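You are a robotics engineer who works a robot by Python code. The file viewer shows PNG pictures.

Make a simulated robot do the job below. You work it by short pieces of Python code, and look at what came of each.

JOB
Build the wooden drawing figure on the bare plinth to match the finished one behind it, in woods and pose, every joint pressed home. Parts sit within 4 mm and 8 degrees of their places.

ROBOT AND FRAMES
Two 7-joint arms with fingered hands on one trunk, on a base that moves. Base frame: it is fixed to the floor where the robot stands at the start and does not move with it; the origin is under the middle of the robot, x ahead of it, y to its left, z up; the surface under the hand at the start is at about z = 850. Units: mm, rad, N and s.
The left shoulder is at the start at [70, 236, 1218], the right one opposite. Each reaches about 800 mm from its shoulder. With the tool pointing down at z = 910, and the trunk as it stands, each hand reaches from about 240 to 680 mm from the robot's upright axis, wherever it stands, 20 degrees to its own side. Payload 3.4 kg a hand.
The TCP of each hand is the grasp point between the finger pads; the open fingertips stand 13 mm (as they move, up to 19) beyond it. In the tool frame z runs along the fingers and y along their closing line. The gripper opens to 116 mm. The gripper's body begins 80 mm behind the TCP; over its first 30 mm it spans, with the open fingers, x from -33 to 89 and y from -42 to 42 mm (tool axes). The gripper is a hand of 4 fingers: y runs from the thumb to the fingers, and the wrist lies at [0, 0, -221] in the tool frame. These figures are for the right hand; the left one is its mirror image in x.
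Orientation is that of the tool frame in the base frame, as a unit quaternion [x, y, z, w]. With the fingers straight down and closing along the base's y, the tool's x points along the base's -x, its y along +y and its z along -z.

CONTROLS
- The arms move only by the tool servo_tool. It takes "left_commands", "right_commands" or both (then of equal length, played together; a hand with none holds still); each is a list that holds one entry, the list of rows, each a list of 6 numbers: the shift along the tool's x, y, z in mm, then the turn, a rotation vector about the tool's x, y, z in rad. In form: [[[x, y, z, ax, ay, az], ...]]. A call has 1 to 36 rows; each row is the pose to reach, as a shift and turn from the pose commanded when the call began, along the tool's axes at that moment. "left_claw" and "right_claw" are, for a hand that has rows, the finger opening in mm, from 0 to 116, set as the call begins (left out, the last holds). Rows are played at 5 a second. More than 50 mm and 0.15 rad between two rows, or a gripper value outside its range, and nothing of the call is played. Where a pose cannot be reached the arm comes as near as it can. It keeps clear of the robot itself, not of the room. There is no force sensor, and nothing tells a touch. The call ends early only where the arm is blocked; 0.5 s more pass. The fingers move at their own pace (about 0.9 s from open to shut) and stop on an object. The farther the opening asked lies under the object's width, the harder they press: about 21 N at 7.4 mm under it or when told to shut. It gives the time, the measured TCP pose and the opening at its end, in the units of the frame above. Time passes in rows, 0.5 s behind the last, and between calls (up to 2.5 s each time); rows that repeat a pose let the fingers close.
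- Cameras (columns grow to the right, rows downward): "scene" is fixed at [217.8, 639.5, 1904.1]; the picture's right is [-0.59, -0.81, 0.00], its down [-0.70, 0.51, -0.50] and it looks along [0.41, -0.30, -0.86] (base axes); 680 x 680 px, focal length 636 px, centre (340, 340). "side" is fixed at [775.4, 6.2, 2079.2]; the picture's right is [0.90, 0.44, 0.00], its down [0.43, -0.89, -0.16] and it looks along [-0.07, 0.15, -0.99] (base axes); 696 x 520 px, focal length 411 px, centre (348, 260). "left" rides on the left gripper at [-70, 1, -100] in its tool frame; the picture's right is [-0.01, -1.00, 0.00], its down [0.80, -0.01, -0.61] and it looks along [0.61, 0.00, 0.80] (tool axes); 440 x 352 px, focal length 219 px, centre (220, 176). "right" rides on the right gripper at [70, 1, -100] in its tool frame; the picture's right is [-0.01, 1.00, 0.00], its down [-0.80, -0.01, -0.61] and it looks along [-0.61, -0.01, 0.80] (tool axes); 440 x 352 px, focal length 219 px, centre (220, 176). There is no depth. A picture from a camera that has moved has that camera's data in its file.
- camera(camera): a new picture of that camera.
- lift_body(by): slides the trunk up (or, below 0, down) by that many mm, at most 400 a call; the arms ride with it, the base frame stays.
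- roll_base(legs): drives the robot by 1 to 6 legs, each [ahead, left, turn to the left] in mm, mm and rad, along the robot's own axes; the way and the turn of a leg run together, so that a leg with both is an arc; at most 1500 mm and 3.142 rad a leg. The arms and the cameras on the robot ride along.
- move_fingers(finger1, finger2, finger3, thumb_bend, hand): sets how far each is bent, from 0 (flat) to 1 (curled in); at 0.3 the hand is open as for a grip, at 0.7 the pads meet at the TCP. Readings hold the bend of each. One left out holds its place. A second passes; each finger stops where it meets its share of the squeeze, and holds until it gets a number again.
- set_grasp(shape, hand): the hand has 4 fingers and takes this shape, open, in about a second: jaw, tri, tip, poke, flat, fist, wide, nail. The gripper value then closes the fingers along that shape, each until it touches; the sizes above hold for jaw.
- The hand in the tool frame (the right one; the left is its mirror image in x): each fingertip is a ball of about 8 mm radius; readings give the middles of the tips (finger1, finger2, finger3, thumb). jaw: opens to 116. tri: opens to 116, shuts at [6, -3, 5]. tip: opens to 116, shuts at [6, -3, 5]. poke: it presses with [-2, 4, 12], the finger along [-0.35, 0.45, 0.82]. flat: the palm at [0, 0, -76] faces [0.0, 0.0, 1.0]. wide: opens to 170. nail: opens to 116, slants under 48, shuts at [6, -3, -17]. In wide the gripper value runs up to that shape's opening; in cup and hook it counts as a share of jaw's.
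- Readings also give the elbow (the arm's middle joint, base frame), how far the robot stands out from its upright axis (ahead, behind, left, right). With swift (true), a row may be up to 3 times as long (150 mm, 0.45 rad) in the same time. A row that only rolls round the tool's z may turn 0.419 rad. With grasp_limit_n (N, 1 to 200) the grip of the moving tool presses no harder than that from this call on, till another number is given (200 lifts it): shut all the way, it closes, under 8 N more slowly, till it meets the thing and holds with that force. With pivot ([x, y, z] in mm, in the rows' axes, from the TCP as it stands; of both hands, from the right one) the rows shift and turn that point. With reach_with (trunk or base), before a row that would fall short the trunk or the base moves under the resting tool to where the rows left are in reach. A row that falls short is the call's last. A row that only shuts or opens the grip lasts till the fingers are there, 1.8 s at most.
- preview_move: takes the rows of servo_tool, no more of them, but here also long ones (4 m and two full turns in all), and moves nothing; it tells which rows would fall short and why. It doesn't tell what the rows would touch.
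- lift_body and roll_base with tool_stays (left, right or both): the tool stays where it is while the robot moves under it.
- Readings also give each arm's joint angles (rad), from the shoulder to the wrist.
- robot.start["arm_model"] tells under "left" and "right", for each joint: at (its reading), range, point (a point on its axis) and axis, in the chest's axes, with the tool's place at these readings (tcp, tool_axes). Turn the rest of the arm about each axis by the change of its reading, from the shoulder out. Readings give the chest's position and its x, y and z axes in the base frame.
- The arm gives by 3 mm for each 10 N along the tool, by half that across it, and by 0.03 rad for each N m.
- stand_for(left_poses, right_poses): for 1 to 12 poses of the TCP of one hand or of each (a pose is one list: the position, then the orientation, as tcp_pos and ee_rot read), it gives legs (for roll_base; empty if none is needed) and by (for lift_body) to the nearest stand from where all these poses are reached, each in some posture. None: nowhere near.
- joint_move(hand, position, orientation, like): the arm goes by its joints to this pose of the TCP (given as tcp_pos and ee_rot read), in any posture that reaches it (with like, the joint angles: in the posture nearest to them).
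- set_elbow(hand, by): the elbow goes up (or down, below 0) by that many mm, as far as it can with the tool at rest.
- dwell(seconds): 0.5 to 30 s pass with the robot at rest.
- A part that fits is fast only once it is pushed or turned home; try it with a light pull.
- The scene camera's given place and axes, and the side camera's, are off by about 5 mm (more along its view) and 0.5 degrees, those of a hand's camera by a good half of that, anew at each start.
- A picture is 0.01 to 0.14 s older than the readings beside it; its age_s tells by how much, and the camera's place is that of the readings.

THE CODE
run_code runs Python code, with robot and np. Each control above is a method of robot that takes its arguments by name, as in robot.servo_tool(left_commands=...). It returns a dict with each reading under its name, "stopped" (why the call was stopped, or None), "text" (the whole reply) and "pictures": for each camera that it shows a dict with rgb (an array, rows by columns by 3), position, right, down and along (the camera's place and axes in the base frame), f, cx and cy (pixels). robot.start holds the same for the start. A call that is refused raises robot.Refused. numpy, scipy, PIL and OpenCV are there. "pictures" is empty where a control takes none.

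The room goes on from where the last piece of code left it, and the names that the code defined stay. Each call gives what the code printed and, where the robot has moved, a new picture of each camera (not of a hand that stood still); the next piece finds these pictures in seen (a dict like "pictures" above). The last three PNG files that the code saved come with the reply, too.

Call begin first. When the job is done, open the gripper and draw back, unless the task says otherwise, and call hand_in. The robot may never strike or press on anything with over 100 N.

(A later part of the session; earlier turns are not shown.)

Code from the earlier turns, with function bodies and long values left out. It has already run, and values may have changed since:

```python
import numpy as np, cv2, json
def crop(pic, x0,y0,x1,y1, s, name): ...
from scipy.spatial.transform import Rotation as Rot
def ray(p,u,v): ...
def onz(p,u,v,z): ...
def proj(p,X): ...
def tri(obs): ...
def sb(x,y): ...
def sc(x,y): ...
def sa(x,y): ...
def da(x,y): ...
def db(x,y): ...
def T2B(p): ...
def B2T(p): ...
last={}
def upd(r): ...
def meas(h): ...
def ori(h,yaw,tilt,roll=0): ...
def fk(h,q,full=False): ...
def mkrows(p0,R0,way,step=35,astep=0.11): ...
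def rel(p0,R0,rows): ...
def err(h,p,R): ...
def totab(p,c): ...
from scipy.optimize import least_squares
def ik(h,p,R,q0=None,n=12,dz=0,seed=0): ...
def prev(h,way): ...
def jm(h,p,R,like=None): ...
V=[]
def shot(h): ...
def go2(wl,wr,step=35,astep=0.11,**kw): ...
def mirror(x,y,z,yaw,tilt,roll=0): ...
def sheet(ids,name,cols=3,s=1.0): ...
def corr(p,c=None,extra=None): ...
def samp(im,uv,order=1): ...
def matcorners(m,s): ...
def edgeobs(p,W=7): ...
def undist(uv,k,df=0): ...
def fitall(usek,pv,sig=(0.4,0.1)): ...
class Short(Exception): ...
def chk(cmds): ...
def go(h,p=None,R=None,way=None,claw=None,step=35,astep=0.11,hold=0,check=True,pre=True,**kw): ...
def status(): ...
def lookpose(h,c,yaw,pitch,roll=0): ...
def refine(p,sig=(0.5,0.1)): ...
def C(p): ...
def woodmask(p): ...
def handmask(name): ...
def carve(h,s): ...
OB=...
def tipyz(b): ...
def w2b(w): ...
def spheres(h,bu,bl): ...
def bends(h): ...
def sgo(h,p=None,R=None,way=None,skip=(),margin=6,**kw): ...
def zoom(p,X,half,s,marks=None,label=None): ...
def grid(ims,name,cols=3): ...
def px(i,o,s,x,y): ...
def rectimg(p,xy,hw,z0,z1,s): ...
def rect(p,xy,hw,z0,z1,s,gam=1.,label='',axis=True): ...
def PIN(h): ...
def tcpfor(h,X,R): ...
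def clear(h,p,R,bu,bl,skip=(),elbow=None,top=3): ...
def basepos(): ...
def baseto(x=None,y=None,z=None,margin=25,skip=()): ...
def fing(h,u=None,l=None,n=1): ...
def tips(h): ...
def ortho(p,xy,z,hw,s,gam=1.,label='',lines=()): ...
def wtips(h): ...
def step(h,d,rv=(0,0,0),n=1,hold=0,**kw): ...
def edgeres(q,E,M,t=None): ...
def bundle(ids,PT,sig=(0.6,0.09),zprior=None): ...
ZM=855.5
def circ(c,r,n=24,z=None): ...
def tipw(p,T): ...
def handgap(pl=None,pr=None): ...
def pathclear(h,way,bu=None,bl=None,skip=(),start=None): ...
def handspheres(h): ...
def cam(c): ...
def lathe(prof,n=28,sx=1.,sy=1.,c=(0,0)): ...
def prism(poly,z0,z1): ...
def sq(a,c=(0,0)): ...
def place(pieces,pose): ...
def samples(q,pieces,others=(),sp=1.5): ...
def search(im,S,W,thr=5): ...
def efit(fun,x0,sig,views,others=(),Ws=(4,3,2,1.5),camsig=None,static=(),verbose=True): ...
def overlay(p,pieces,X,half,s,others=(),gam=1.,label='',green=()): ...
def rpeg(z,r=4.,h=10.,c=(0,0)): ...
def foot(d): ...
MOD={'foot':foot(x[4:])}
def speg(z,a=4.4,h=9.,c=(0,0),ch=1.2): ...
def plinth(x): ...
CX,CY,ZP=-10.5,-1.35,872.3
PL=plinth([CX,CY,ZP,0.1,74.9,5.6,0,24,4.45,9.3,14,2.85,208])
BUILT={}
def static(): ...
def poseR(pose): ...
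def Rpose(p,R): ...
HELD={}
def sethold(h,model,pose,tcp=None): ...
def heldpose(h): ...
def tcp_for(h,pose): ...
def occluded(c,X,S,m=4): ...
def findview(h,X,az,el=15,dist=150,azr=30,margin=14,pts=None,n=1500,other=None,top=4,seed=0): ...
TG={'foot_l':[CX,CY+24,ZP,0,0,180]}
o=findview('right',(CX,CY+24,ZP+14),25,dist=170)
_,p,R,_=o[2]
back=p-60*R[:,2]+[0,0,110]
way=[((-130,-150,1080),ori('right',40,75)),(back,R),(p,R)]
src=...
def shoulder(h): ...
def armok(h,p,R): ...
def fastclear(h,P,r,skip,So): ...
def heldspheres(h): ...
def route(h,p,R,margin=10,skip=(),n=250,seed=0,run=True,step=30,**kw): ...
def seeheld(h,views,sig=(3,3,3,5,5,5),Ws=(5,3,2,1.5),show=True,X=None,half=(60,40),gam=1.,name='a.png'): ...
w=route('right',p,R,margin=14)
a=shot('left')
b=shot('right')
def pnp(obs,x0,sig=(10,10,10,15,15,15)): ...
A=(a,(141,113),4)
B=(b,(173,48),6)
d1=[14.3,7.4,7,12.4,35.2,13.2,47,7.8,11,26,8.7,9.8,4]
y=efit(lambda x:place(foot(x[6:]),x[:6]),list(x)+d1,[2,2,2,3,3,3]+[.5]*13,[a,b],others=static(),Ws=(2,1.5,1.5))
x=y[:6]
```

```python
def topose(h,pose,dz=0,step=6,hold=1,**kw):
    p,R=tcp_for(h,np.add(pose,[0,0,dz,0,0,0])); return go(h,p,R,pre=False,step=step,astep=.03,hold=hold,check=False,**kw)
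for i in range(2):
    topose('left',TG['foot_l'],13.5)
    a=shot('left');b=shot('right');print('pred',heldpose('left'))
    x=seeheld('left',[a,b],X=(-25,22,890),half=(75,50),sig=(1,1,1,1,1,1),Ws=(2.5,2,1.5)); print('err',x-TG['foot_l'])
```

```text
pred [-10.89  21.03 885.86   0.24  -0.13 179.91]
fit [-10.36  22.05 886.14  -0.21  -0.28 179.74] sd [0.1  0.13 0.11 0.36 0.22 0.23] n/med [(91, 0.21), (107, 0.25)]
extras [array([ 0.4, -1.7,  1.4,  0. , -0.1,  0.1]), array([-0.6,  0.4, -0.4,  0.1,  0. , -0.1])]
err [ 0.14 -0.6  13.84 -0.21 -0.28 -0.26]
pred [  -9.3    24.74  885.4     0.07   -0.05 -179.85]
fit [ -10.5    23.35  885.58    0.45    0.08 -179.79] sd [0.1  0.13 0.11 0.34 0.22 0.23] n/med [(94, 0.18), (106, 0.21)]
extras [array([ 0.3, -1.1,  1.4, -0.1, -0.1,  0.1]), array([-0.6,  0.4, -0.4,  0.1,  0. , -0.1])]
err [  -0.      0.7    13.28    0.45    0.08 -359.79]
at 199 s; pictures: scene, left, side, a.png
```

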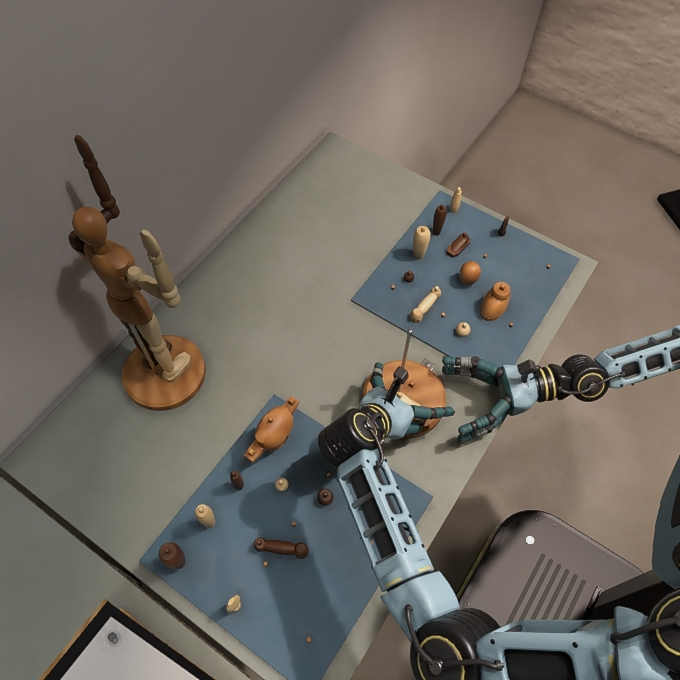

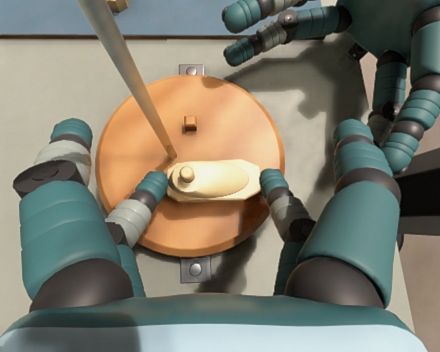

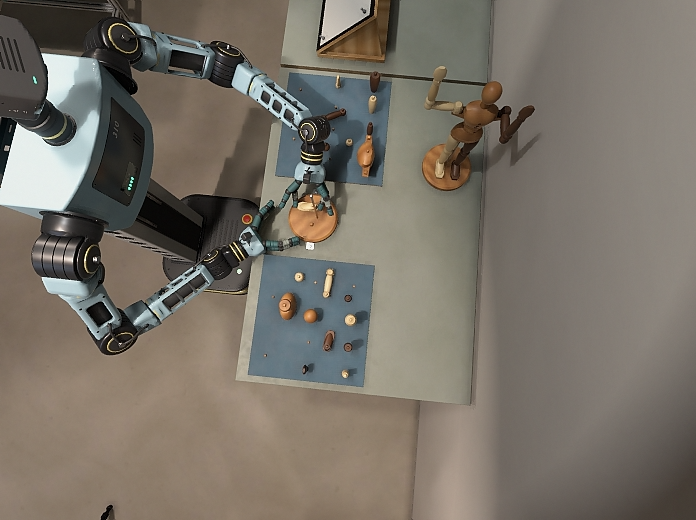

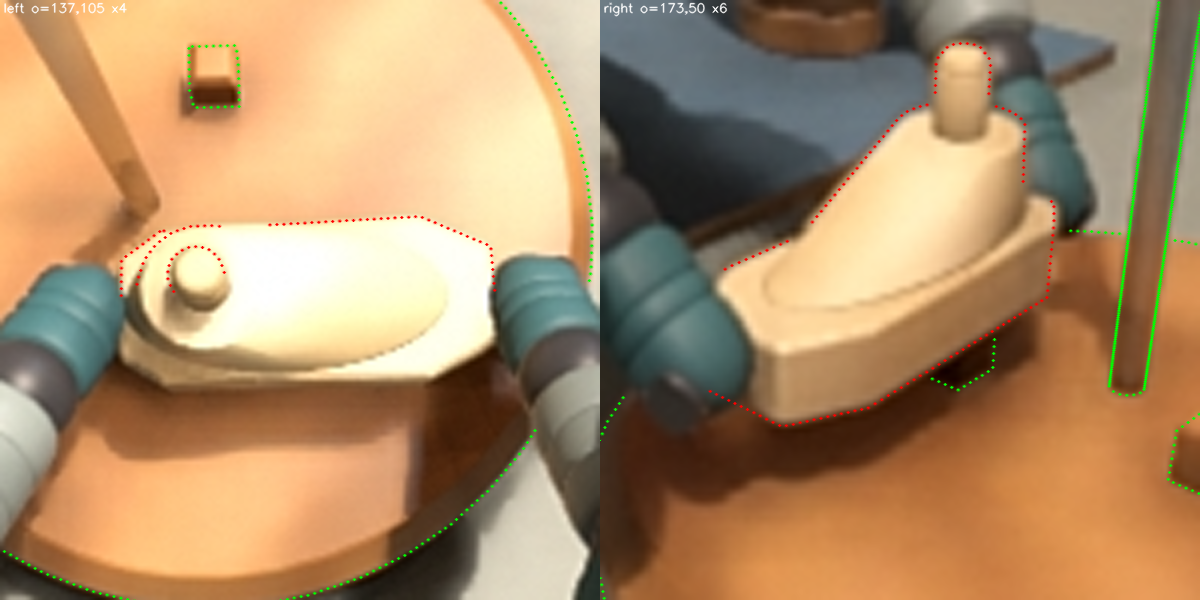

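```python
def wrap(e): e=np.array(e,float); e[5]=(e[5]+180)%360-180; return e
def track(h,tg,o=None,sig=(1,1,1.5,2,2,2),Ws=(3,2,1.5),views=None):
    o=('left' if h=='right' else 'right'); vs=[cam(h),cam(o)] if views is None else views
    st=static(); m=HELD[h][0]; x0=heldpose(h); cur=place(MOD[m],x0)
    for p in vs: p['extra']=np.zeros(6)
    efit(lambda x:[],[0],[1],vs,others=cur,static=st,camsig=(.8,.12),Ws=(4,2.5,1.5),verbose=False)
    x=efit(lambda x:place(MOD[m],x),x0,sig,vs,others=st,Ws=Ws,verbose=False); sethold(h,m,x)
    return x,wrap(x-tg),vs
def show(h,x,vs,X=None,half=(75,50),gam=1.,name='a.png',m=None):
    m=HELD[h][0] if m is None else m; X=x[:3] if X is None else X
    grid([overlay(p,place(MOD[m],x),X,hf,240/hf,green=static(),gam=gam,label=p['name']) for p,hf in zip(vs,half)],name)
cz=13.3
for i in range(7):
    step('left',(0,-.4 if i==0 else 0,-2),hold=1); cz-=2
    x,e,vs=track('left',TG['foot_l']); print('cmd %.1f'%cz,'err',e,'tcp',meas('left')[0])
    if e[2]-cz>2.8: break
show('left',x,vs,(-25,22,885))
```

```text
cmd 11.3 err [-0.77  0.68 10.73  0.23  0.32 -0.08] tcp [-27.36  18.68 912.7 ]
cmd 9.3 err [-0.31 -0.06  9.12  0.04  0.28  0.23] tcp [-26.71  19.3  910.5 ]
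cmd 7.3 err [-0.28  0.22  7.25  0.9   0.03  0.04] tcp [-27.01  19.94 907.8 ]
cmd 5.3 err [-0.03 -0.14  4.99  0.18  0.25 -0.  ] tcp [-25.85  18.45 905.5 ]
cmd 3.3 err [-0.11  0.19  3.63  0.57  0.16 -0.09] tcp [-25.83  19.09 905.8 ]
cmd 1.3 err [ 0.13 -0.04  1.06  2.58 -0.47  0.56] tcp [-25.55  18.98 903.3 ]
cmd -0.7 err [-0.11  0.03  0.27  1.06 -0.5   0.58] tcp [-26.68  20.25 902.8 ]
at 204 s; pictures: scene, left, side, a.png
```

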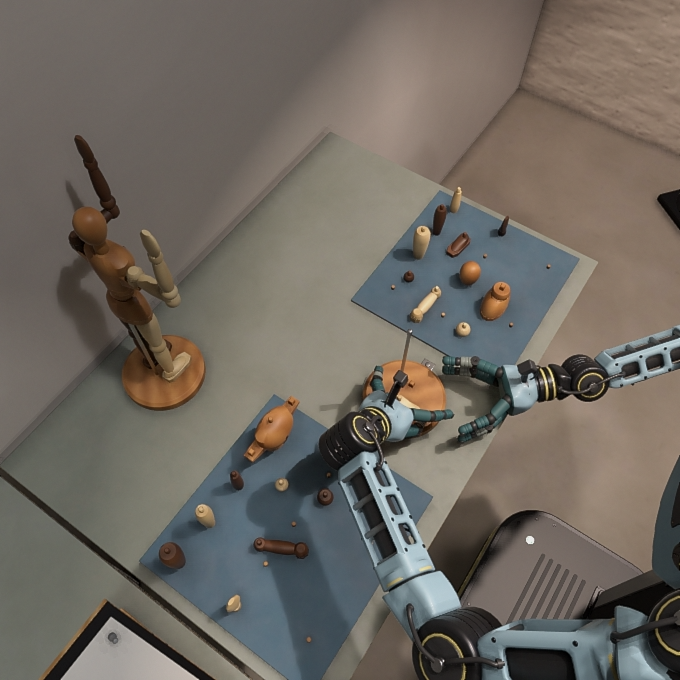

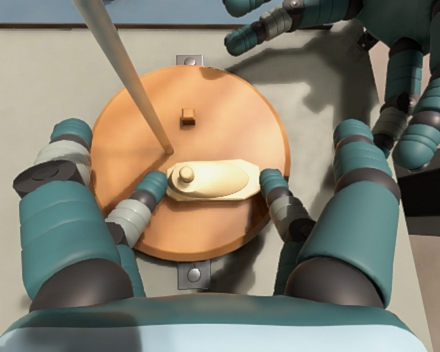

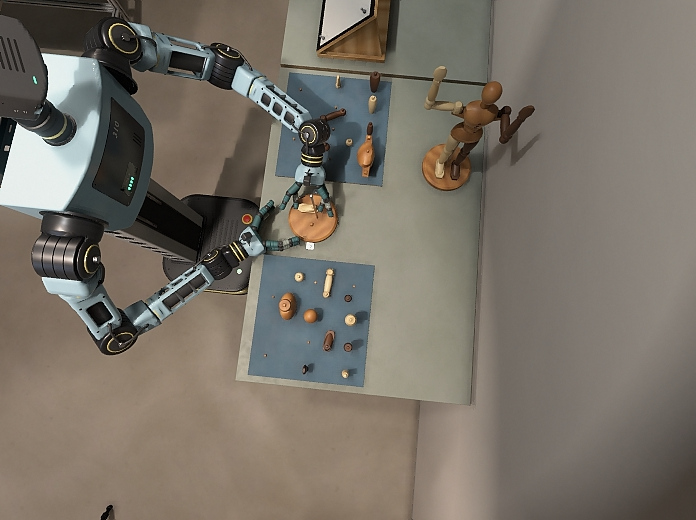

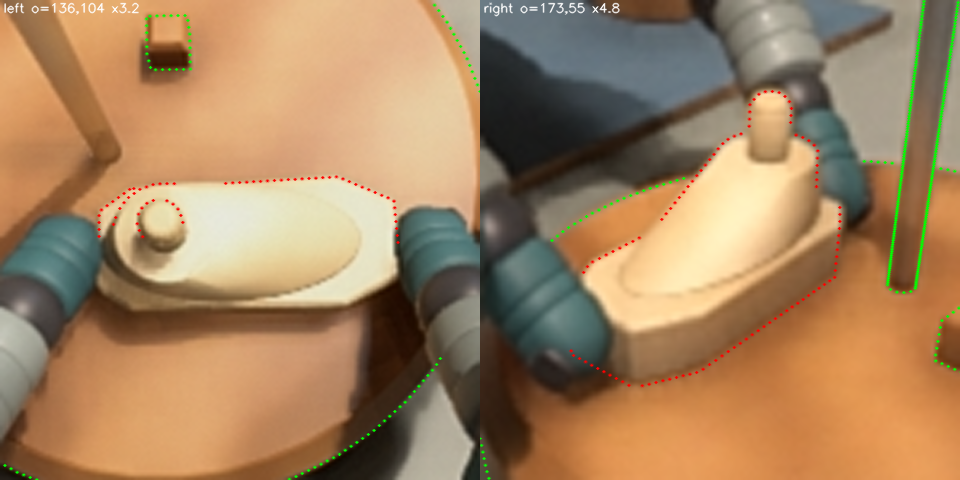

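```python
for dz in (-1.5,-1.5,3.5,2,2):
    step('left',(0,0,dz),hold=1); cz+=dz
    x,e,vs=track('left',TG['foot_l']); print('cmd %.1f'%cz,'err',e,'tcp',meas('left')[0],tips('left')[1:3].ravel())
show('left',x,vs,(-25,22,885))
```

```text
cmd -2.2 err [ 0.04 -0.22  0.19 -0.03 -0.45  0.68] tcp [-26.65  20.34 902.5 ] [ 19.3  36.9   7.7  19.4 -35.4  11.1]
cmd -3.7 err [ 0.03 -0.26  0.31  0.28 -0.51  0.85] tcp [-26.56  20.31 902.4 ] [ 19.3  36.9   7.7  18.5 -35.9  12.2]
cmd -0.2 err [ 0.28 -0.22 -0.05 -0.58 -0.48  0.47] tcp [-26.74  20.38 902.9 ] [ 19.3  36.9   7.7  18.5 -35.9  12.2]
cmd 1.8 err [ 0.14 -0.18  0.75  0.81 -0.53  1.47] tcp [-27.4   19.44 903.1 ] [ 19.3  36.9   7.7  19.  -35.1  13.5]
cmd 3.8 err [-0.09 -0.31  3.33  0.06  0.4   0.92] tcp [-27.55  18.75 906.1 ] [ 19.1  38.5   7.3  19.  -35.1  13.5]
at 207 s; pictures: scene, left, side, a.png
```

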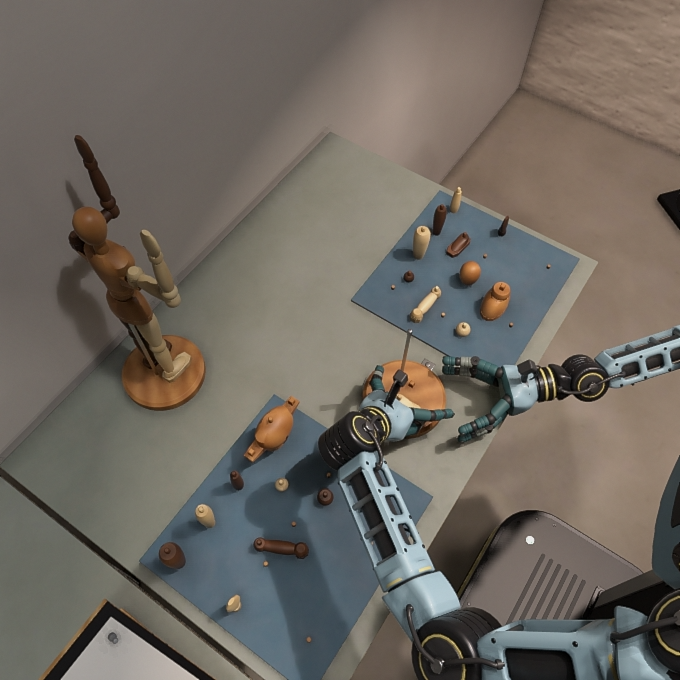

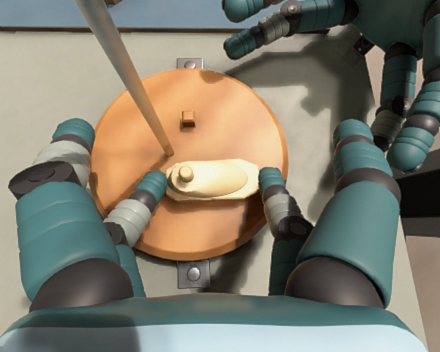

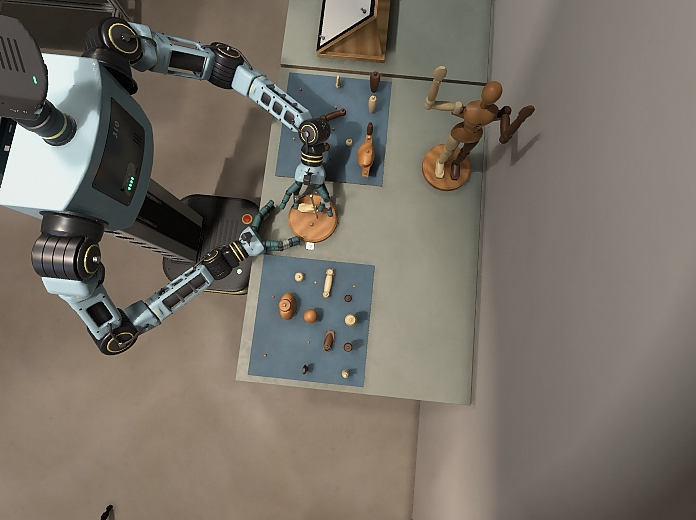

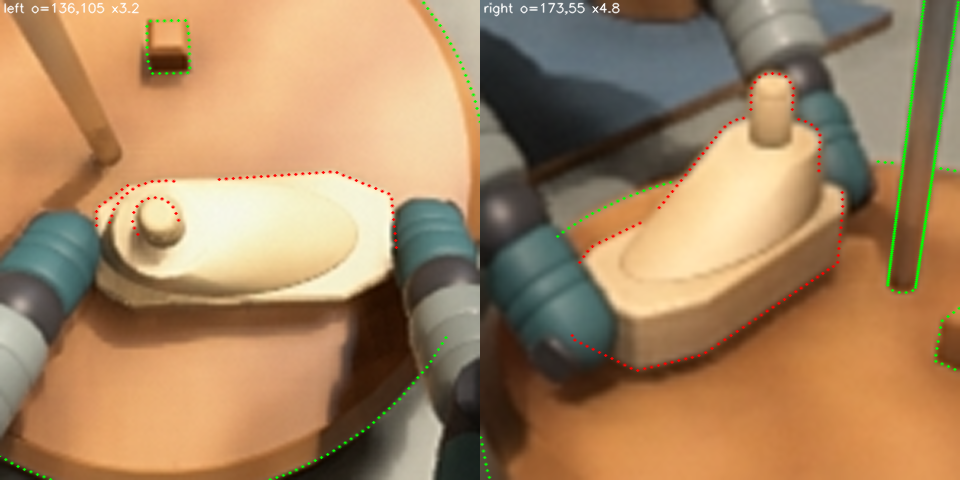

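```python
step('left',(0,0,-4.5),n=2,hold=1)
fing('left',None,w2b(78)); print(tips('left')[1:3].ravel(),last['left_bend'])
BUILT['foot_l']=('foot',TG['foot_l']); del HELD['left']
R=ori('left',-90,50)
step('left',(0,0,30),n=3)
go('left',tcpfor('left',(CX,CY+24,918),R),R,pre=False,step=8)
fing('left',None,w2b(20))
go('left',tcpfor('left',(CX,CY+25.5,907),R),R,pre=False,step=5,hold=1)
def fitpart(m,x0,vs,sig=(1,1,1.5,2,2,2),Ws=(3,2,1.5),excl=(),cams=True):
    st=PL+[P for k in BUILT if k not in excl for P in place(MOD[BUILT[k][0]],BUILT[k][1])]
    if cams:
        for p in vs: p['extra']=np.zeros(6)
        efit(lambda x:[],[0],[1],vs,others=place(MOD[m],x0),static=st,camsig=(.8,.12),Ws=(4,2.5,1.5),verbose=False)
    return efit(lambda x:place(MOD[m],x),x0,sig,vs,others=st,Ws=Ws,verbose=False)
vs=[cam('left'),cam('right')]; x=fitpart('foot',TG['foot_l'],vs,excl=['foot_l']); print(wrap(x-TG['foot_l']))
t=tipw(vs[0],tips('left'))[1:3];print(t)
grid([zoom(p,(CX,CY+24,900),50,5,marks=[t[0],t[1]]) for p in vs],'a.png')
```

```text
[ 18.8  47.7   4.4  19.3 -52.9   8.8] [0.25, 0.43, 0.38, 0.2]
[-0.16 -0.26  0.51  0.99 -0.71  0.21]
[[  9.64  23.48 908.12]
 [-29.16  23.74 907.39]]
at 214 s; pictures: scene, left, side, a.png
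```

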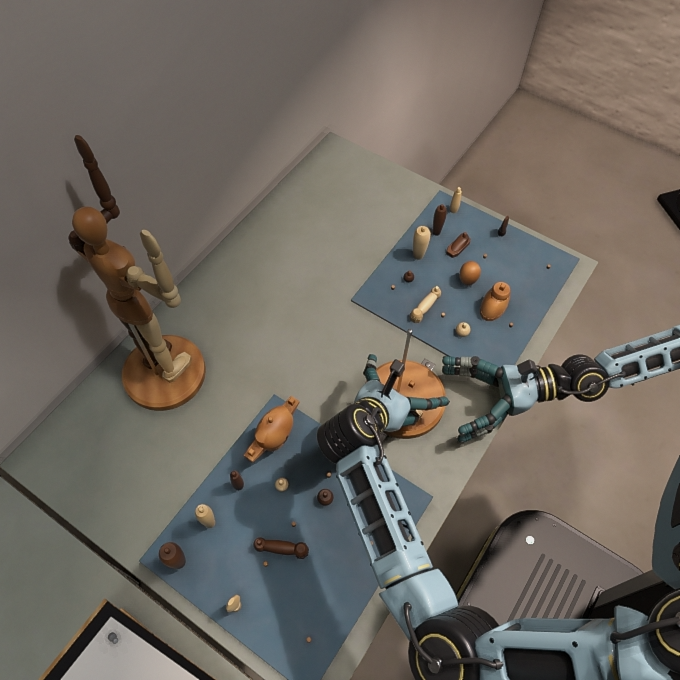

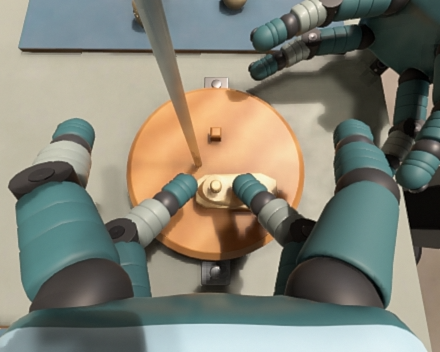

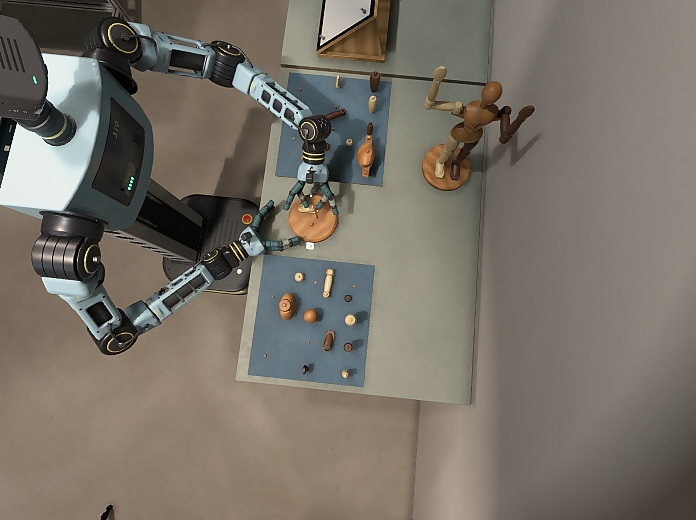

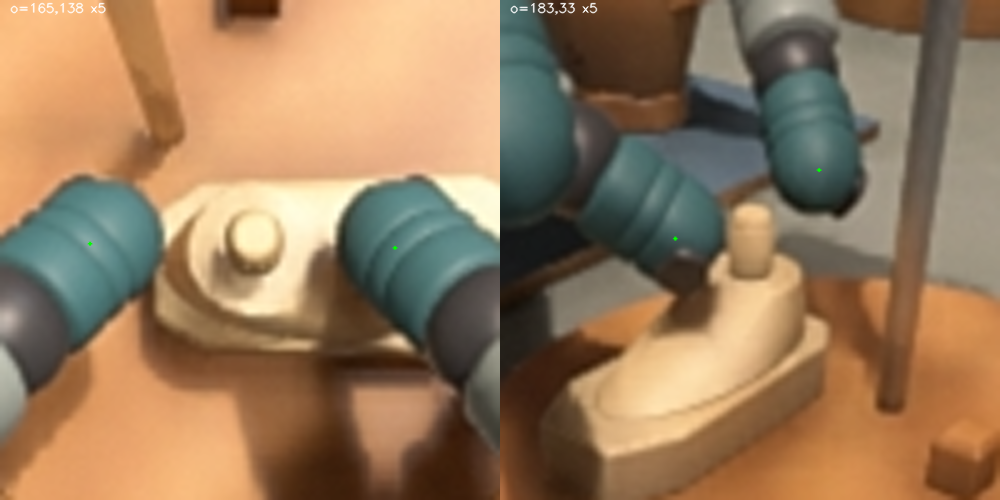

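```python
step('left',(-.7,0,-2.5),hold=1)
fing('left',None,.7); print(tips('left')[1:3].ravel(),last['left_bend'],meas('left')[0])
cz=0
for dz in (-2,-2,-2,-2,4,4,2,2):
    step('left',(0,0,dz),hold=1); cz+=dz
    vs=[cam('left'),cam('right')]; x=fitpart('foot',TG['foot_l'],vs,excl=['foot_l'])
    print('cmd %.1f'%cz,'err',wrap(x-TG['foot_l']),'tcp',meas('left')[0],tips('left')[1:3].ravel())
    if cz==-8: keep=vs
grid([zoom(p,(CX,CY+24,895),50,4) for p in keep+vs],'a.png',4)
```

```text
[19.4 10.1  6.  18.  -9.6  5.3] [0.25, 0.69, 0.69, 0.2] [-10.61  16.74 922.2 ]
cmd -2.0 err [ 0.41 -0.21  0.35  1.05 -0.31  0.16] tcp [-10.55  16.61 921.7 ] [18.9  8.7  6.4 18.  -9.6  5.3]
cmd -4.0 err [ 0.41  0.12  0.76  1.31 -0.45  0.2 ] tcp [-11.91  15.51 922.8 ] [18.8 10.7  4.5 19.3 -9.   4.7]
cmd -6.0 err [ 0.29  0.01  0.72  0.74 -0.44 -0.07] tcp [-11.62  15.72 922.8 ] [ 19.5  10.    4.5  18.8 -10.3   5.7]
cmd -8.0 err [ 0.52  0.25  0.5   0.63 -0.21  0.28] tcp [-11.84  16.01 923.1 ] [19.4  9.9  6.3 19.6 -9.9  5. ]
cmd -4.0 err [ 0.48  0.14  0.72  1.14 -0.63  0.13] tcp [ -9.96  16.5  922.7 ] [ 19.4   9.9   6.3  18.6 -10.2   5.7]
cmd 0.0 err [ 0.42  0.28  0.53  1.08 -0.52  0.38] tcp [-10.41  16.13 922.5 ] [ 18.1  10.1   5.1  18.7 -11.    4.2]
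cmd 2.0 err [ 0.52  0.17  0.72  1.47 -1.   -0.05] tcp [-10.37  15.37 923.7 ] [ 18.1  10.1   5.1  19.1 -10.3   6.3]
cmd 4.0 err [ 0.14 -0.18  0.75  0.53 -0.84 -0.43] tcp [-10.05  13.02 927.8 ] [18.2  6.6  5.4 18.8 -8.6  7.6]
at 222 s; pictures: scene, side, a.png
```

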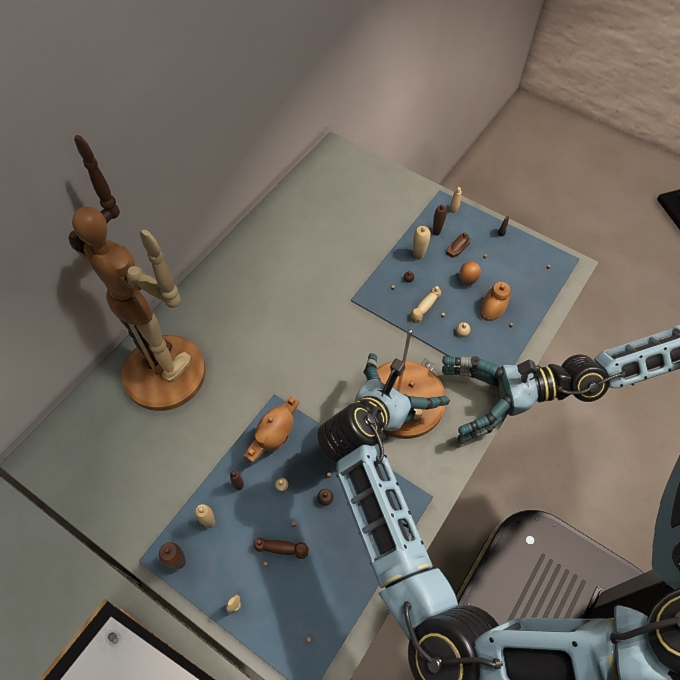

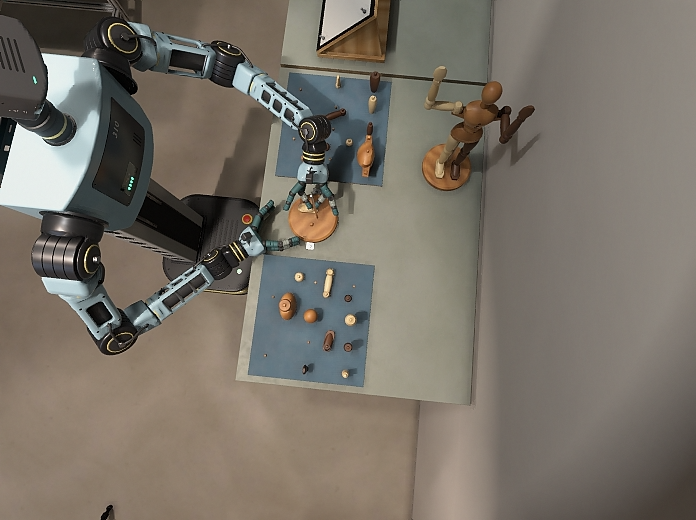

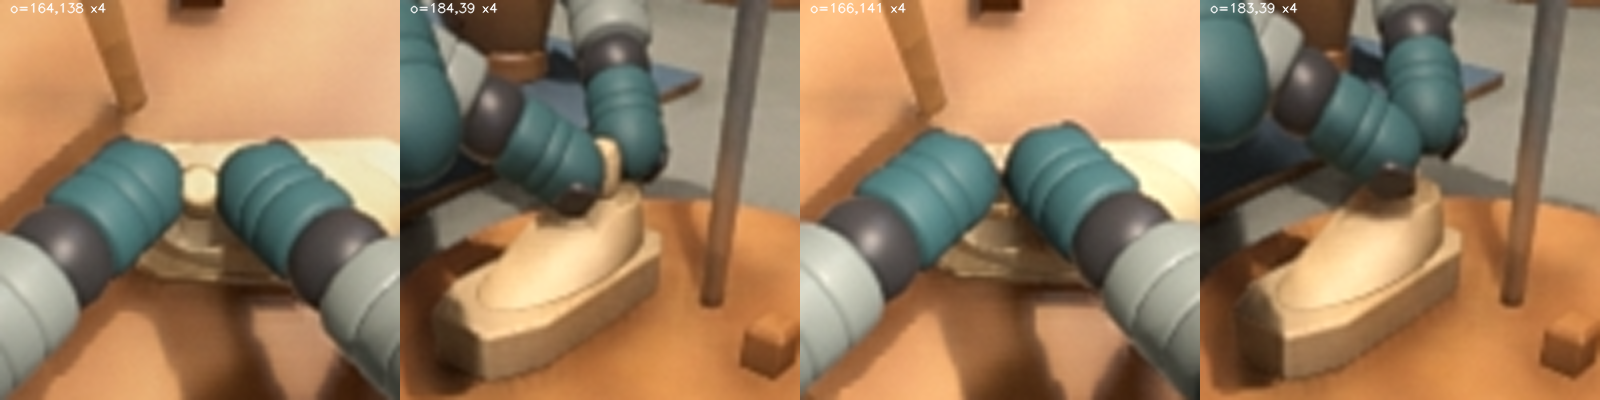

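```python
R=ori('left',-90,50)
step('left',(0,3,6),hold=1)
fing('left',.25,w2b(78),2)
go('left',tcpfor('left',(CX-16.2,CY+25,915),R),R,pre=False,step=8)
go('left',tcpfor('left',(CX-16.2,CY+26,881.5),R),R,pre=False,step=6,hold=1)
print(wtips('left')[1:3].ravel())
fing('left',None,.7); print(tips('left')[1:3].ravel(),wtips('left')[1:3].ravel(),meas('left')[0])
cz=0
for dz in (2,2,2,-6):
    step('left',(0,0,dz),hold=1); cz+=dz
    vs=[cam('left'),cam('right')]; x=fitpart('foot',TG['foot_l'],vs,excl=['foot_l'],sig=(1,1,3,2,2,2),Ws=(5,3,2,1.5))
    print('cmd %.1f'%cz,'err',wrap(x-TG['foot_l']),'tcp',meas('left')[0],tips('left')[1:3].ravel())
    if cz==6: keep=vs
grid([zoom(p,(CX-10,CY+24,885),50,4) for p in keep+vs],'a.png',4)
```

```text
[ 22.29  24.85 882.48 -72.81  24.07 882.46]
[ 19.4  37.1   6.9  19.2 -36.5   8.5] [ 11.53  24.99 881.76 -62.07  23.65 880.98] [-25.55  17.81 901.1 ]
cmd 2.0 err [ 0.28  0.14  0.53  0.54 -0.68  0.61] tcp [-25.45  17.78 901.6 ] [ 18.7  36.6   8.3  18.8 -37.7   8.5]
cmd 4.0 err [ 0.21  0.08  0.38  0.21 -0.51  0.32] tcp [-25.26  18.03 902.1 ] [ 18.7  36.6   8.3  18.8 -37.7   8.5]
cmd 6.0 err [ 0.16 -0.01  0.4   0.55 -0.43  0.18] tcp [-25.55  17.81 904.9 ] [ 18.7  35.5   8.1  18.8 -37.7   8.5]
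cmd 0.0 err [ 0.18  2.57 -2.24  1.25  0.95  0.11] tcp [-26.16  17.61 900.6 ] [ 18.7  35.5   8.1  18.8 -37.7   8.5]
at 232 s; pictures: scene, left, side, a.png
```

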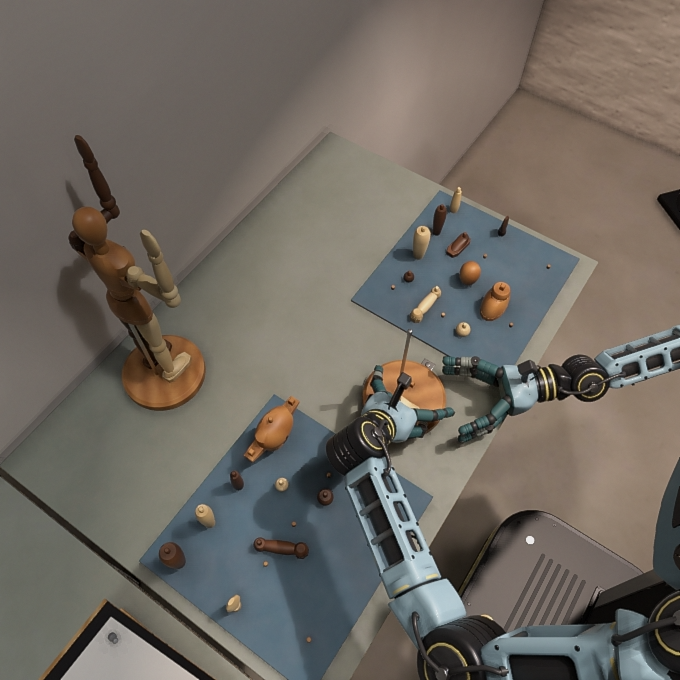

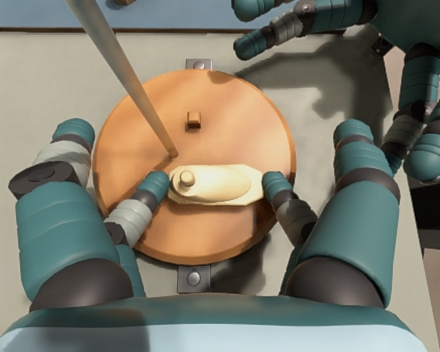

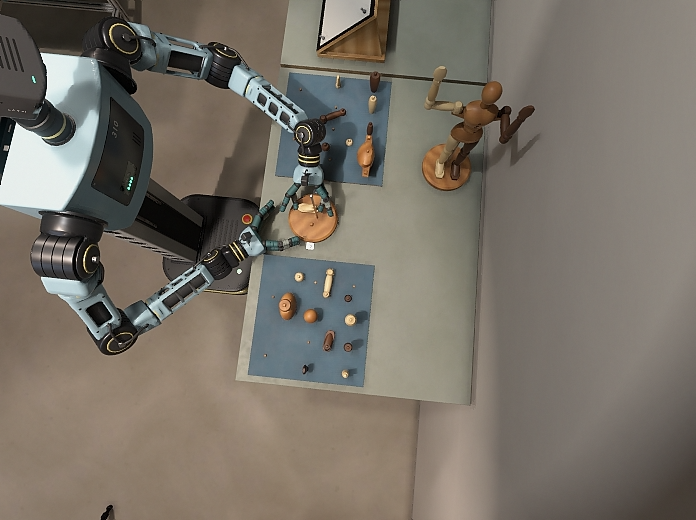

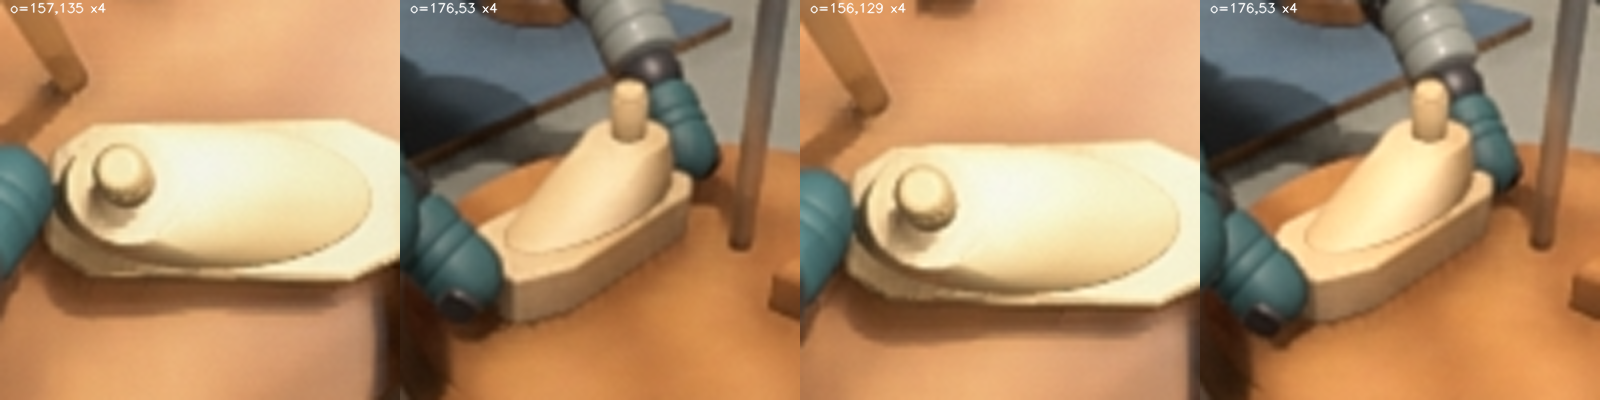

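```python
fing('left',None,w2b(80))
OB['B_foot_l']=((CX-36,CY+24,876),(CX,CY+24,889),16)
step('left',(0,5,45),n=4)
route('left',(-60,190,1090),ori('left',-60,50))
route('right',(-40,-230,1080),ori('right',20,45))
for h in('left','right'): p=shot(h); refine(p)
PR={'shin':[(0,8),(21,10.3),(45,12),(57,12.3),(68,11),(74,9)],
'thigh':[(0,9.5),(20,12),(50,15),(68,16),(78,15.3),(84,13)],
'knee':[(0,9),(4,12),(9,13.2),(14,12),(18.5,9)],
'elbow':[(0,7),(3.5,9.7),(8,10.7),(12.5,9.7),(16,7)],
'neck':[(0,9),(10,8.7),(20,7.5)],
'fore':[(0,7),(10,9),(22,9.7),(45,8.3),(62,6.5)],
'head':[(0,7.5),(8,13),(20,18),(32,19.7),(42,17.5),(50,11),(54,3)]}
def rev(k,d):
    n=len(PR[k]); H=d[n]; zs=np.array([z for z,r in PR[k]])*H/PR[k][-1][0]
    pcs=[lathe(list(zip(zs,d[:n])))]
    if k!='head': pcs.append(rpeg(H,d[n+1],d[n+2]))
    return pcs
POS={'shin_l':(134.5,367.5),'shin_d':(135.5,-370.5),'thigh_l':(135.5,-295.5),'thigh_d':(134.5,442.5),'knee_l':(-29,-186),'knee_d':(.5,228),'elbow_l':(72,251.5),'elbow_d':(119,-233),'neck':(-60,182.5),'fore_d':(134.5,292.5),'fore_l':(135.5,-445.5),'head':(20,-295)}
MV=[V[i] for i in list(range(2,20))+list(range(29,38))]+V[-2:]
def vis(X,vs,dmax=520):
    out=[]
    for p in vs:
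        q=C(p); 
        if (np.array(X)-q['position'])@q['along']<30: continue
        u=proj(q,X)
        if 10<u[0]<430 and 10<u[1]<270 and np.linalg.norm(q['position']-X)<dmax: out.append(p)
    return out
ims=[];DIM={}
for k in PR:
    names=[n for n in POS if n.split('_')[0]==k]; m=len(names)
    d0=[r for z,r in PR[k]]+[PR[k][-1][0],3.8,9.8]
    vs=[p for p in MV if any(vis((*POS[n],880),[p]) for n in names)]
    def fun(x): return [P for i in range(m) for P in place(rev(k,x[2*m:]),[x[2*i],x[2*i+1],ZM+.3,0,0,0])]
    print(k,names)
    x=efit(fun,list(np.ravel([POS[n] for n in names]))+d0,[3]*(2*m)+[1]*len(PR[k])+[4,.5,1],vs,Ws=(4,3,2,1.5),verbose=False); print('  ',x)
    DIM[k]=x[2*m:]; MOD[k]=rev(k,DIM[k])
    for i,n in enumerate(names):
        POS[n]=x[2*i:2*i+2]; X=np.r_[POS[n],ZM+DIM[k][-3]/2+3]
        c=vis(X,vs); c.sort(key=lambda p:abs(ray(C(p),*proj(C(p),X))[1][2])+np.linalg.norm(C(p)['position']-X)/700)
        p=c[0]; hf=int(max(12,(DIM[k][-3]/2+14)*219/((X-C(p)['position'])@C(p)['along'])))
        ims.append(cv2.resize(overlay(p,place(MOD[k],[*POS[n],ZM+.3,0,0,0]),X,hf,8,label=n),(260,260),interpolation=cv2.INTER_AREA))
grid(ims,'a.png',6)
```

```text
shin ['shin_l', 'shin_d']
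   [ 133.42  369.72  135.83 -371.14    7.72   10.04   12.22   12.28   11.07    9.45   75.67    3.76   10.35]
thigh ['thigh_l', 'thigh_d']
   [ 135.34 -296.05  132.98  444.71    8.92   13.02   15.88   16.32   14.69   12.15   81.36    4.08    9.76]
knee ['knee_l', 'knee_d']
   [ -29.67 -185.41    1.13  229.96    8.36   11.67   13.44   12.95    9.95   20.5     3.69   10.44]
elbow ['elbow_l', 'elbow_d']
   [  73.81  253.13  121.15 -233.28    5.67    9.26   10.82   10.17    7.55   16.64    3.13   10.91]
neck ['neck']
   [-60.01 184.72   8.94   8.7    8.22  20.42   3.79  10.54]
fore ['fore_d', 'fore_l']
   [ 134.09  294.63  136.07 -446.66    7.32    9.09    9.82    8.5     6.8    58.35    3.55   10.73]
head ['head']
   [  20.28 -296.34    7.17   13.89   18.49   20.26   18.49   12.95    4.86   55.09    3.8     9.8 ]
at 240 s; pictures: scene, right, left, side, a.png
```

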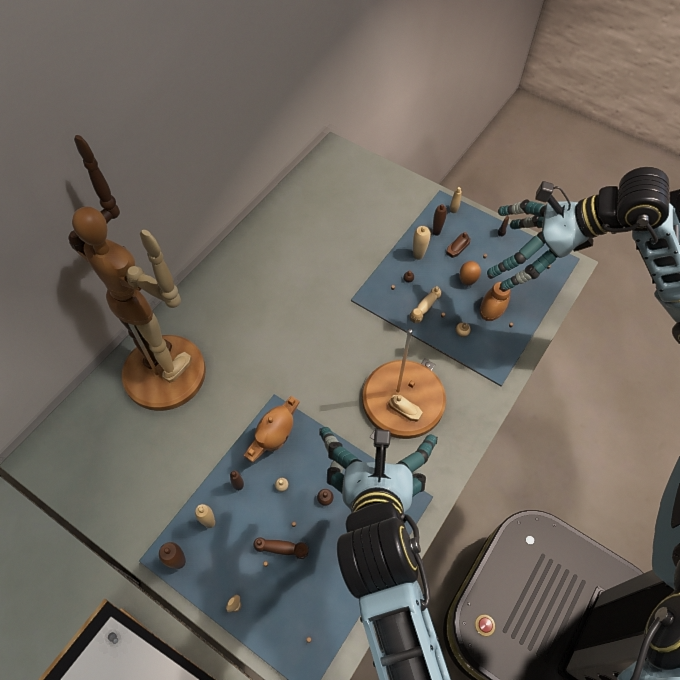

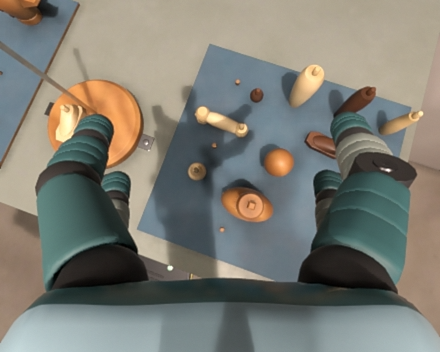

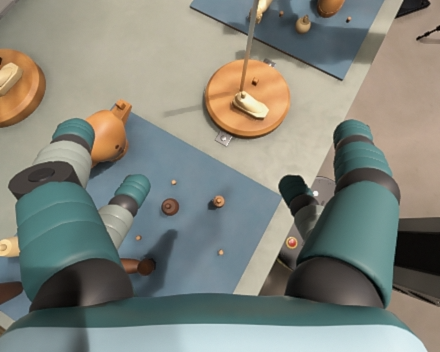

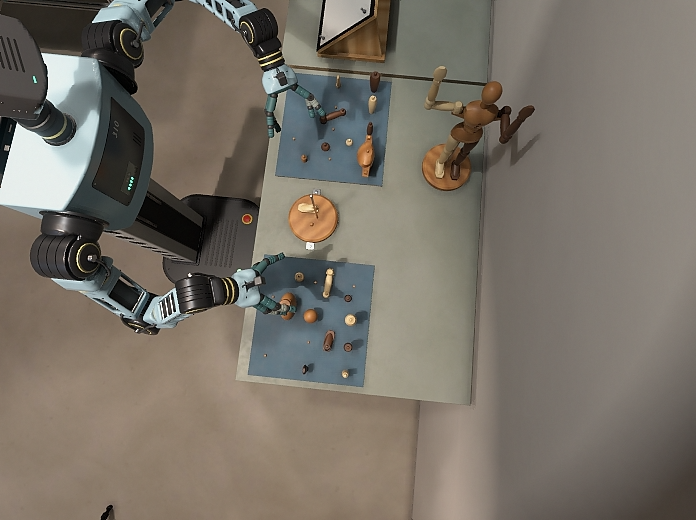

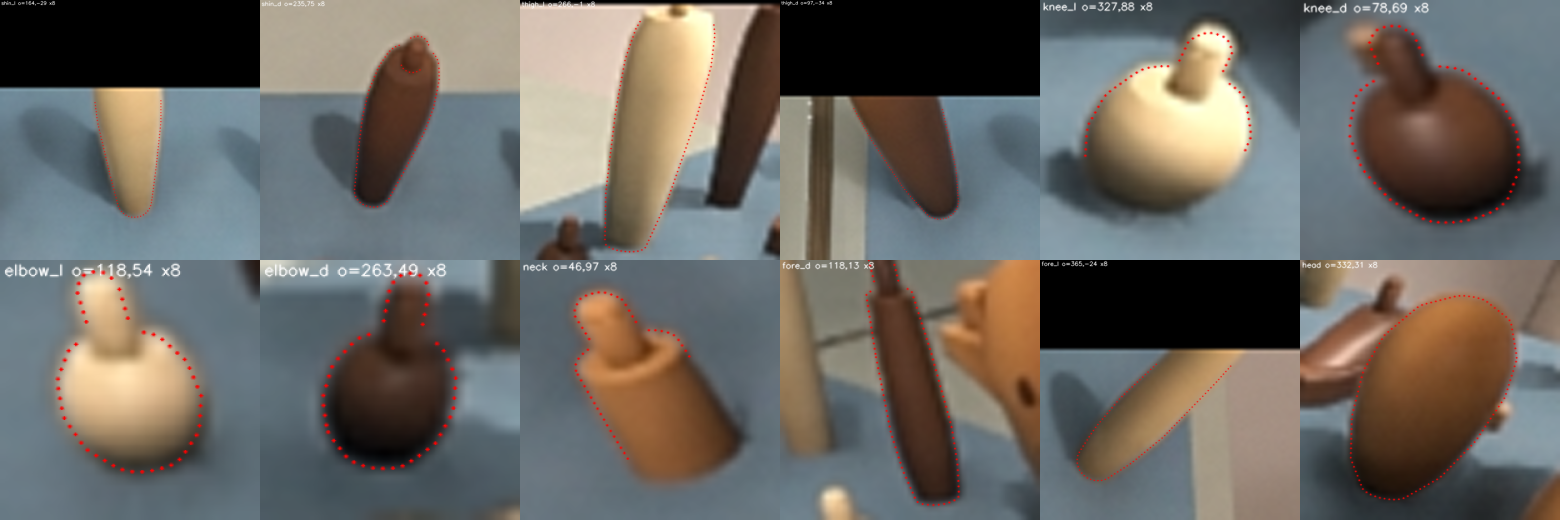

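```python
src=r'''
def setob(n):
    k=n.split('_')[0]; d=DIM[k]; r=max(d[:-3]); H=d[-3]; x,y=POS[n]
    OB[n]=((x,y,ZM+min(r,H/2)-1),(x,y,ZM+max(H-r*.6,H/2)+.1),r)
    if k!='head': OB[n+'_peg']=((x,y,ZM+H),(x,y,ZM+H+7),4)
def unob(n):
    for k in list(OB):
        if k.startswith(n): del OB[k]
def sk(n): return tuple(k for k in OB if k.startswith(n))
def setfing(h,u,l):
    for i in range(3):
        b=last[h+'_bend']
        if max(abs(b[0]-u),abs(b[3]-u),abs(b[1]-l),abs(b[2]-l))<.025: break
        fing(h,u,l)
def atgrasp(h,m,pose,local,R,iters=2,tol=.6,free=(2,2,.3,.1,.1,3),others=()):
    "centre the open pinch on the part's point local, by the hand's own camera"
    for i in range(iters+1):
        p=cam(h); n=refine(p)
        x=efit(lambda x:place(MOD[m],x),pose,free,[p],others=others,Ws=(4,2.5,1.5),verbose=False)
        t=tipw(p,tips(h))[1:3]; t2=tipw(p,[PIN(h)])[0]; G=place([np.array([local],float)],x)[0][0]
        e=G-t2; print('n',n,'extra',p['extra'].round(1),'part',x,'to go',e)
        if i==iters or np.abs(e).max()<tol: break
        step(h,e,hold=1)
    return x,p
def grab(h,m,x,p,lift=25,b=.7):
    t0=tips(h)[1:3].mean(0); fing(h,None,b); upd(robot.dwell(seconds=.5)); t1=tips(h)[1:3]
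    print('closed',t1.ravel(),last[h+'_bend'])
    P=tipw(p,[[0,0,0]])[0]; R=p['tcp'][1]; x=np.array(x); sh=t1.mean(0)-t0; sh[:2]=0; x[:3]+=R@sh*.7
    sethold(h,m,x,(P,R)); a=cam(h)
    step(h,(0,0,lift),n=max(2,int(lift/5))); print('lifted',tips(h)[1:3].ravel()); b=cam(h)
    return a,b
def inhand(p,h,half=60,s=4):
    m,t,Q=HELD[h]; P,R=p['tcp']; q=dict(p); q['extra']=np.zeros(6); x=Rpose(P+R@t,R@Q)
    return overlay(q,place(MOD[m],x),P+R@PIN(h),half,s)
'''
open('lib4.py','w').write(src);exec(src)
for n in POS: setob(n)
vs=vis((78,-360,865),MV,400)
x=efit(lambda x:place(MOD['foot'],x),[77,-376,ZM+.5,0,0,92],[3,3,.3,.01,.01,5],vs,Ws=(5,4,3,2,1.5)); FD=x
G=place([np.array([[16.2,0,9.3]])],FD)[0][0]
for tilt in(50,55):
  R=ori('right',FD[5]-90,tilt)
  for bu in(0,.25,.4,.5): print(tilt,bu,clear('right',tcpfor('right',G,R),R,bu,w2b(76),skip=('foot_d','table')))
grid([overlay(p,place(MOD['foot'],x),G,35,5) for p in vs[:4]],'a.png',4)
```

```text
fit [  76.42 -377.27  856.31    0.     -0.     82.14] sd [0.09 0.08 0.2  0.01 0.01 0.18] n/med [(80, 0.22), (99, 0.5), (68, 0.45), (80, 0.31), (69, 0.25), (41, 0.33), (90, 0.34), (81, 0.39), (81, 0.36), (37, 0.39)]
50 0 [(-10.3, 'head'), (8.4, 'hand_d'), (16.9, 'thigh_l')]
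50 0.25 [(-10.3, 'head'), (0.3, 'thigh_l'), (8.4, 'hand_d')]
50 0.4 [(-10.3, 'head'), (6.1, 'thigh_l'), (8.4, 'hand_d')]
50 0.5 [(-10.3, 'head'), (8.4, 'hand_d'), (16.8, 'thigh_l')]
55 0 [(-14.3, 'head'), (7.7, 'hand_d'), (19.9, 'thigh_l')]
55 0.25 [(-14.3, 'head'), (3.0, 'thigh_l'), (7.7, 'hand_d')]
55 0.4 [(-14.3, 'head'), (7.7, 'hand_d'), (8.1, 'thigh_l')]
55 0.5 [(-14.3, 'head'), (7.7, 'hand_d'), (18.3, 'thigh_l')]
at 240 s; pictures: a.png
```

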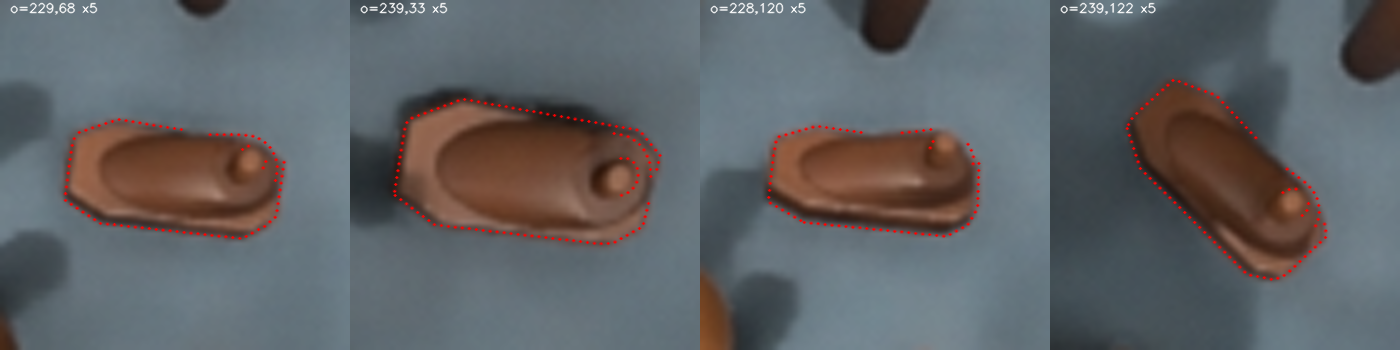

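```python
TG['foot_d']=[CX,CY-24,ZP,0,0,180]
G2=place([np.array([[16.2,0,9.3]])],TG['foot_d'])[0][0]
for tilt in(20,25,30,35,40):
  R=ori('right',FD[5]-90,tilt);R2=ori('right',90,tilt)
  for bu in(0,.15,.5): print(tilt,bu,clear('right',tcpfor('right',G,R),R,bu,w2b(72),skip=('foot_d','table'),top=2),clear('right',tcpfor('right',G2,R2),R2,bu,w2b(72),skip=('plinth','table'),top=2))
```

```text
20 0 [(1.1, 'thigh_l'), (16.8, 'thigh_l_peg')] [(1.8, 'rod'), (29.9, 'B_foot_l')]
20 0.15 [(-8.3, 'thigh_l'), (16.4, 'thigh_l_peg')] [(1.1, 'rod'), (29.9, 'B_foot_l')]
20 0.5 [(2.9, 'thigh_l'), (19.1, 'thigh_l_peg')] [(-0.2, 'rod'), (1.5, 'B_foot_l')]
25 0 [(4.0, 'thigh_l'), (14.4, 'head')] [(9.1, 'rod'), (29.9, 'B_foot_l')]
25 0.15 [(-6.7, 'thigh_l'), (14.4, 'head')] [(8.4, 'rod'), (29.9, 'B_foot_l')]
25 0.5 [(6.4, 'thigh_l'), (14.4, 'head')] [(1.6, 'rod'), (2.9, 'B_foot_l')]
30 0 [(6.4, 'thigh_l'), (9.7, 'head')] [(6.9, 'rod'), (29.9, 'B_foot_l')]
30 0.15 [(-4.8, 'thigh_l'), (9.7, 'head')] [(6.9, 'rod'), (29.9, 'B_foot_l')]
30 0.5 [(9.2, 'thigh_l'), (9.7, 'head')] [(0.6, 'rod'), (4.8, 'B_foot_l')]
35 0 [(4.7, 'head'), (8.7, 'thigh_l')] [(8.9, 'rod'), (29.9, 'B_foot_l')]
35 0.15 [(-2.7, 'thigh_l'), (4.7, 'head')] [(8.9, 'rod'), (29.9, 'B_foot_l')]
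35 0.5 [(4.7, 'head'), (11.6, 'thigh_l')] [(-0.6, 'rod'), (6.9, 'B_foot_l')]
40 0 [(-0.5, 'head'), (11.2, 'thigh_l')] [(14.7, 'rod'), (29.9, 'B_foot_l')]
40 0.15 [(-0.5, 'head'), (-0.3, 'thigh_l')] [(14.7, 'rod'), (29.9, 'B_foot_l')]
40 0.5 [(-0.5, 'head'), (11.4, 'hand_d')] [(-1.9, 'rod'), (9.3, 'B_foot_l')]
at 240 s; pictures: none, as the robot has not moved
```

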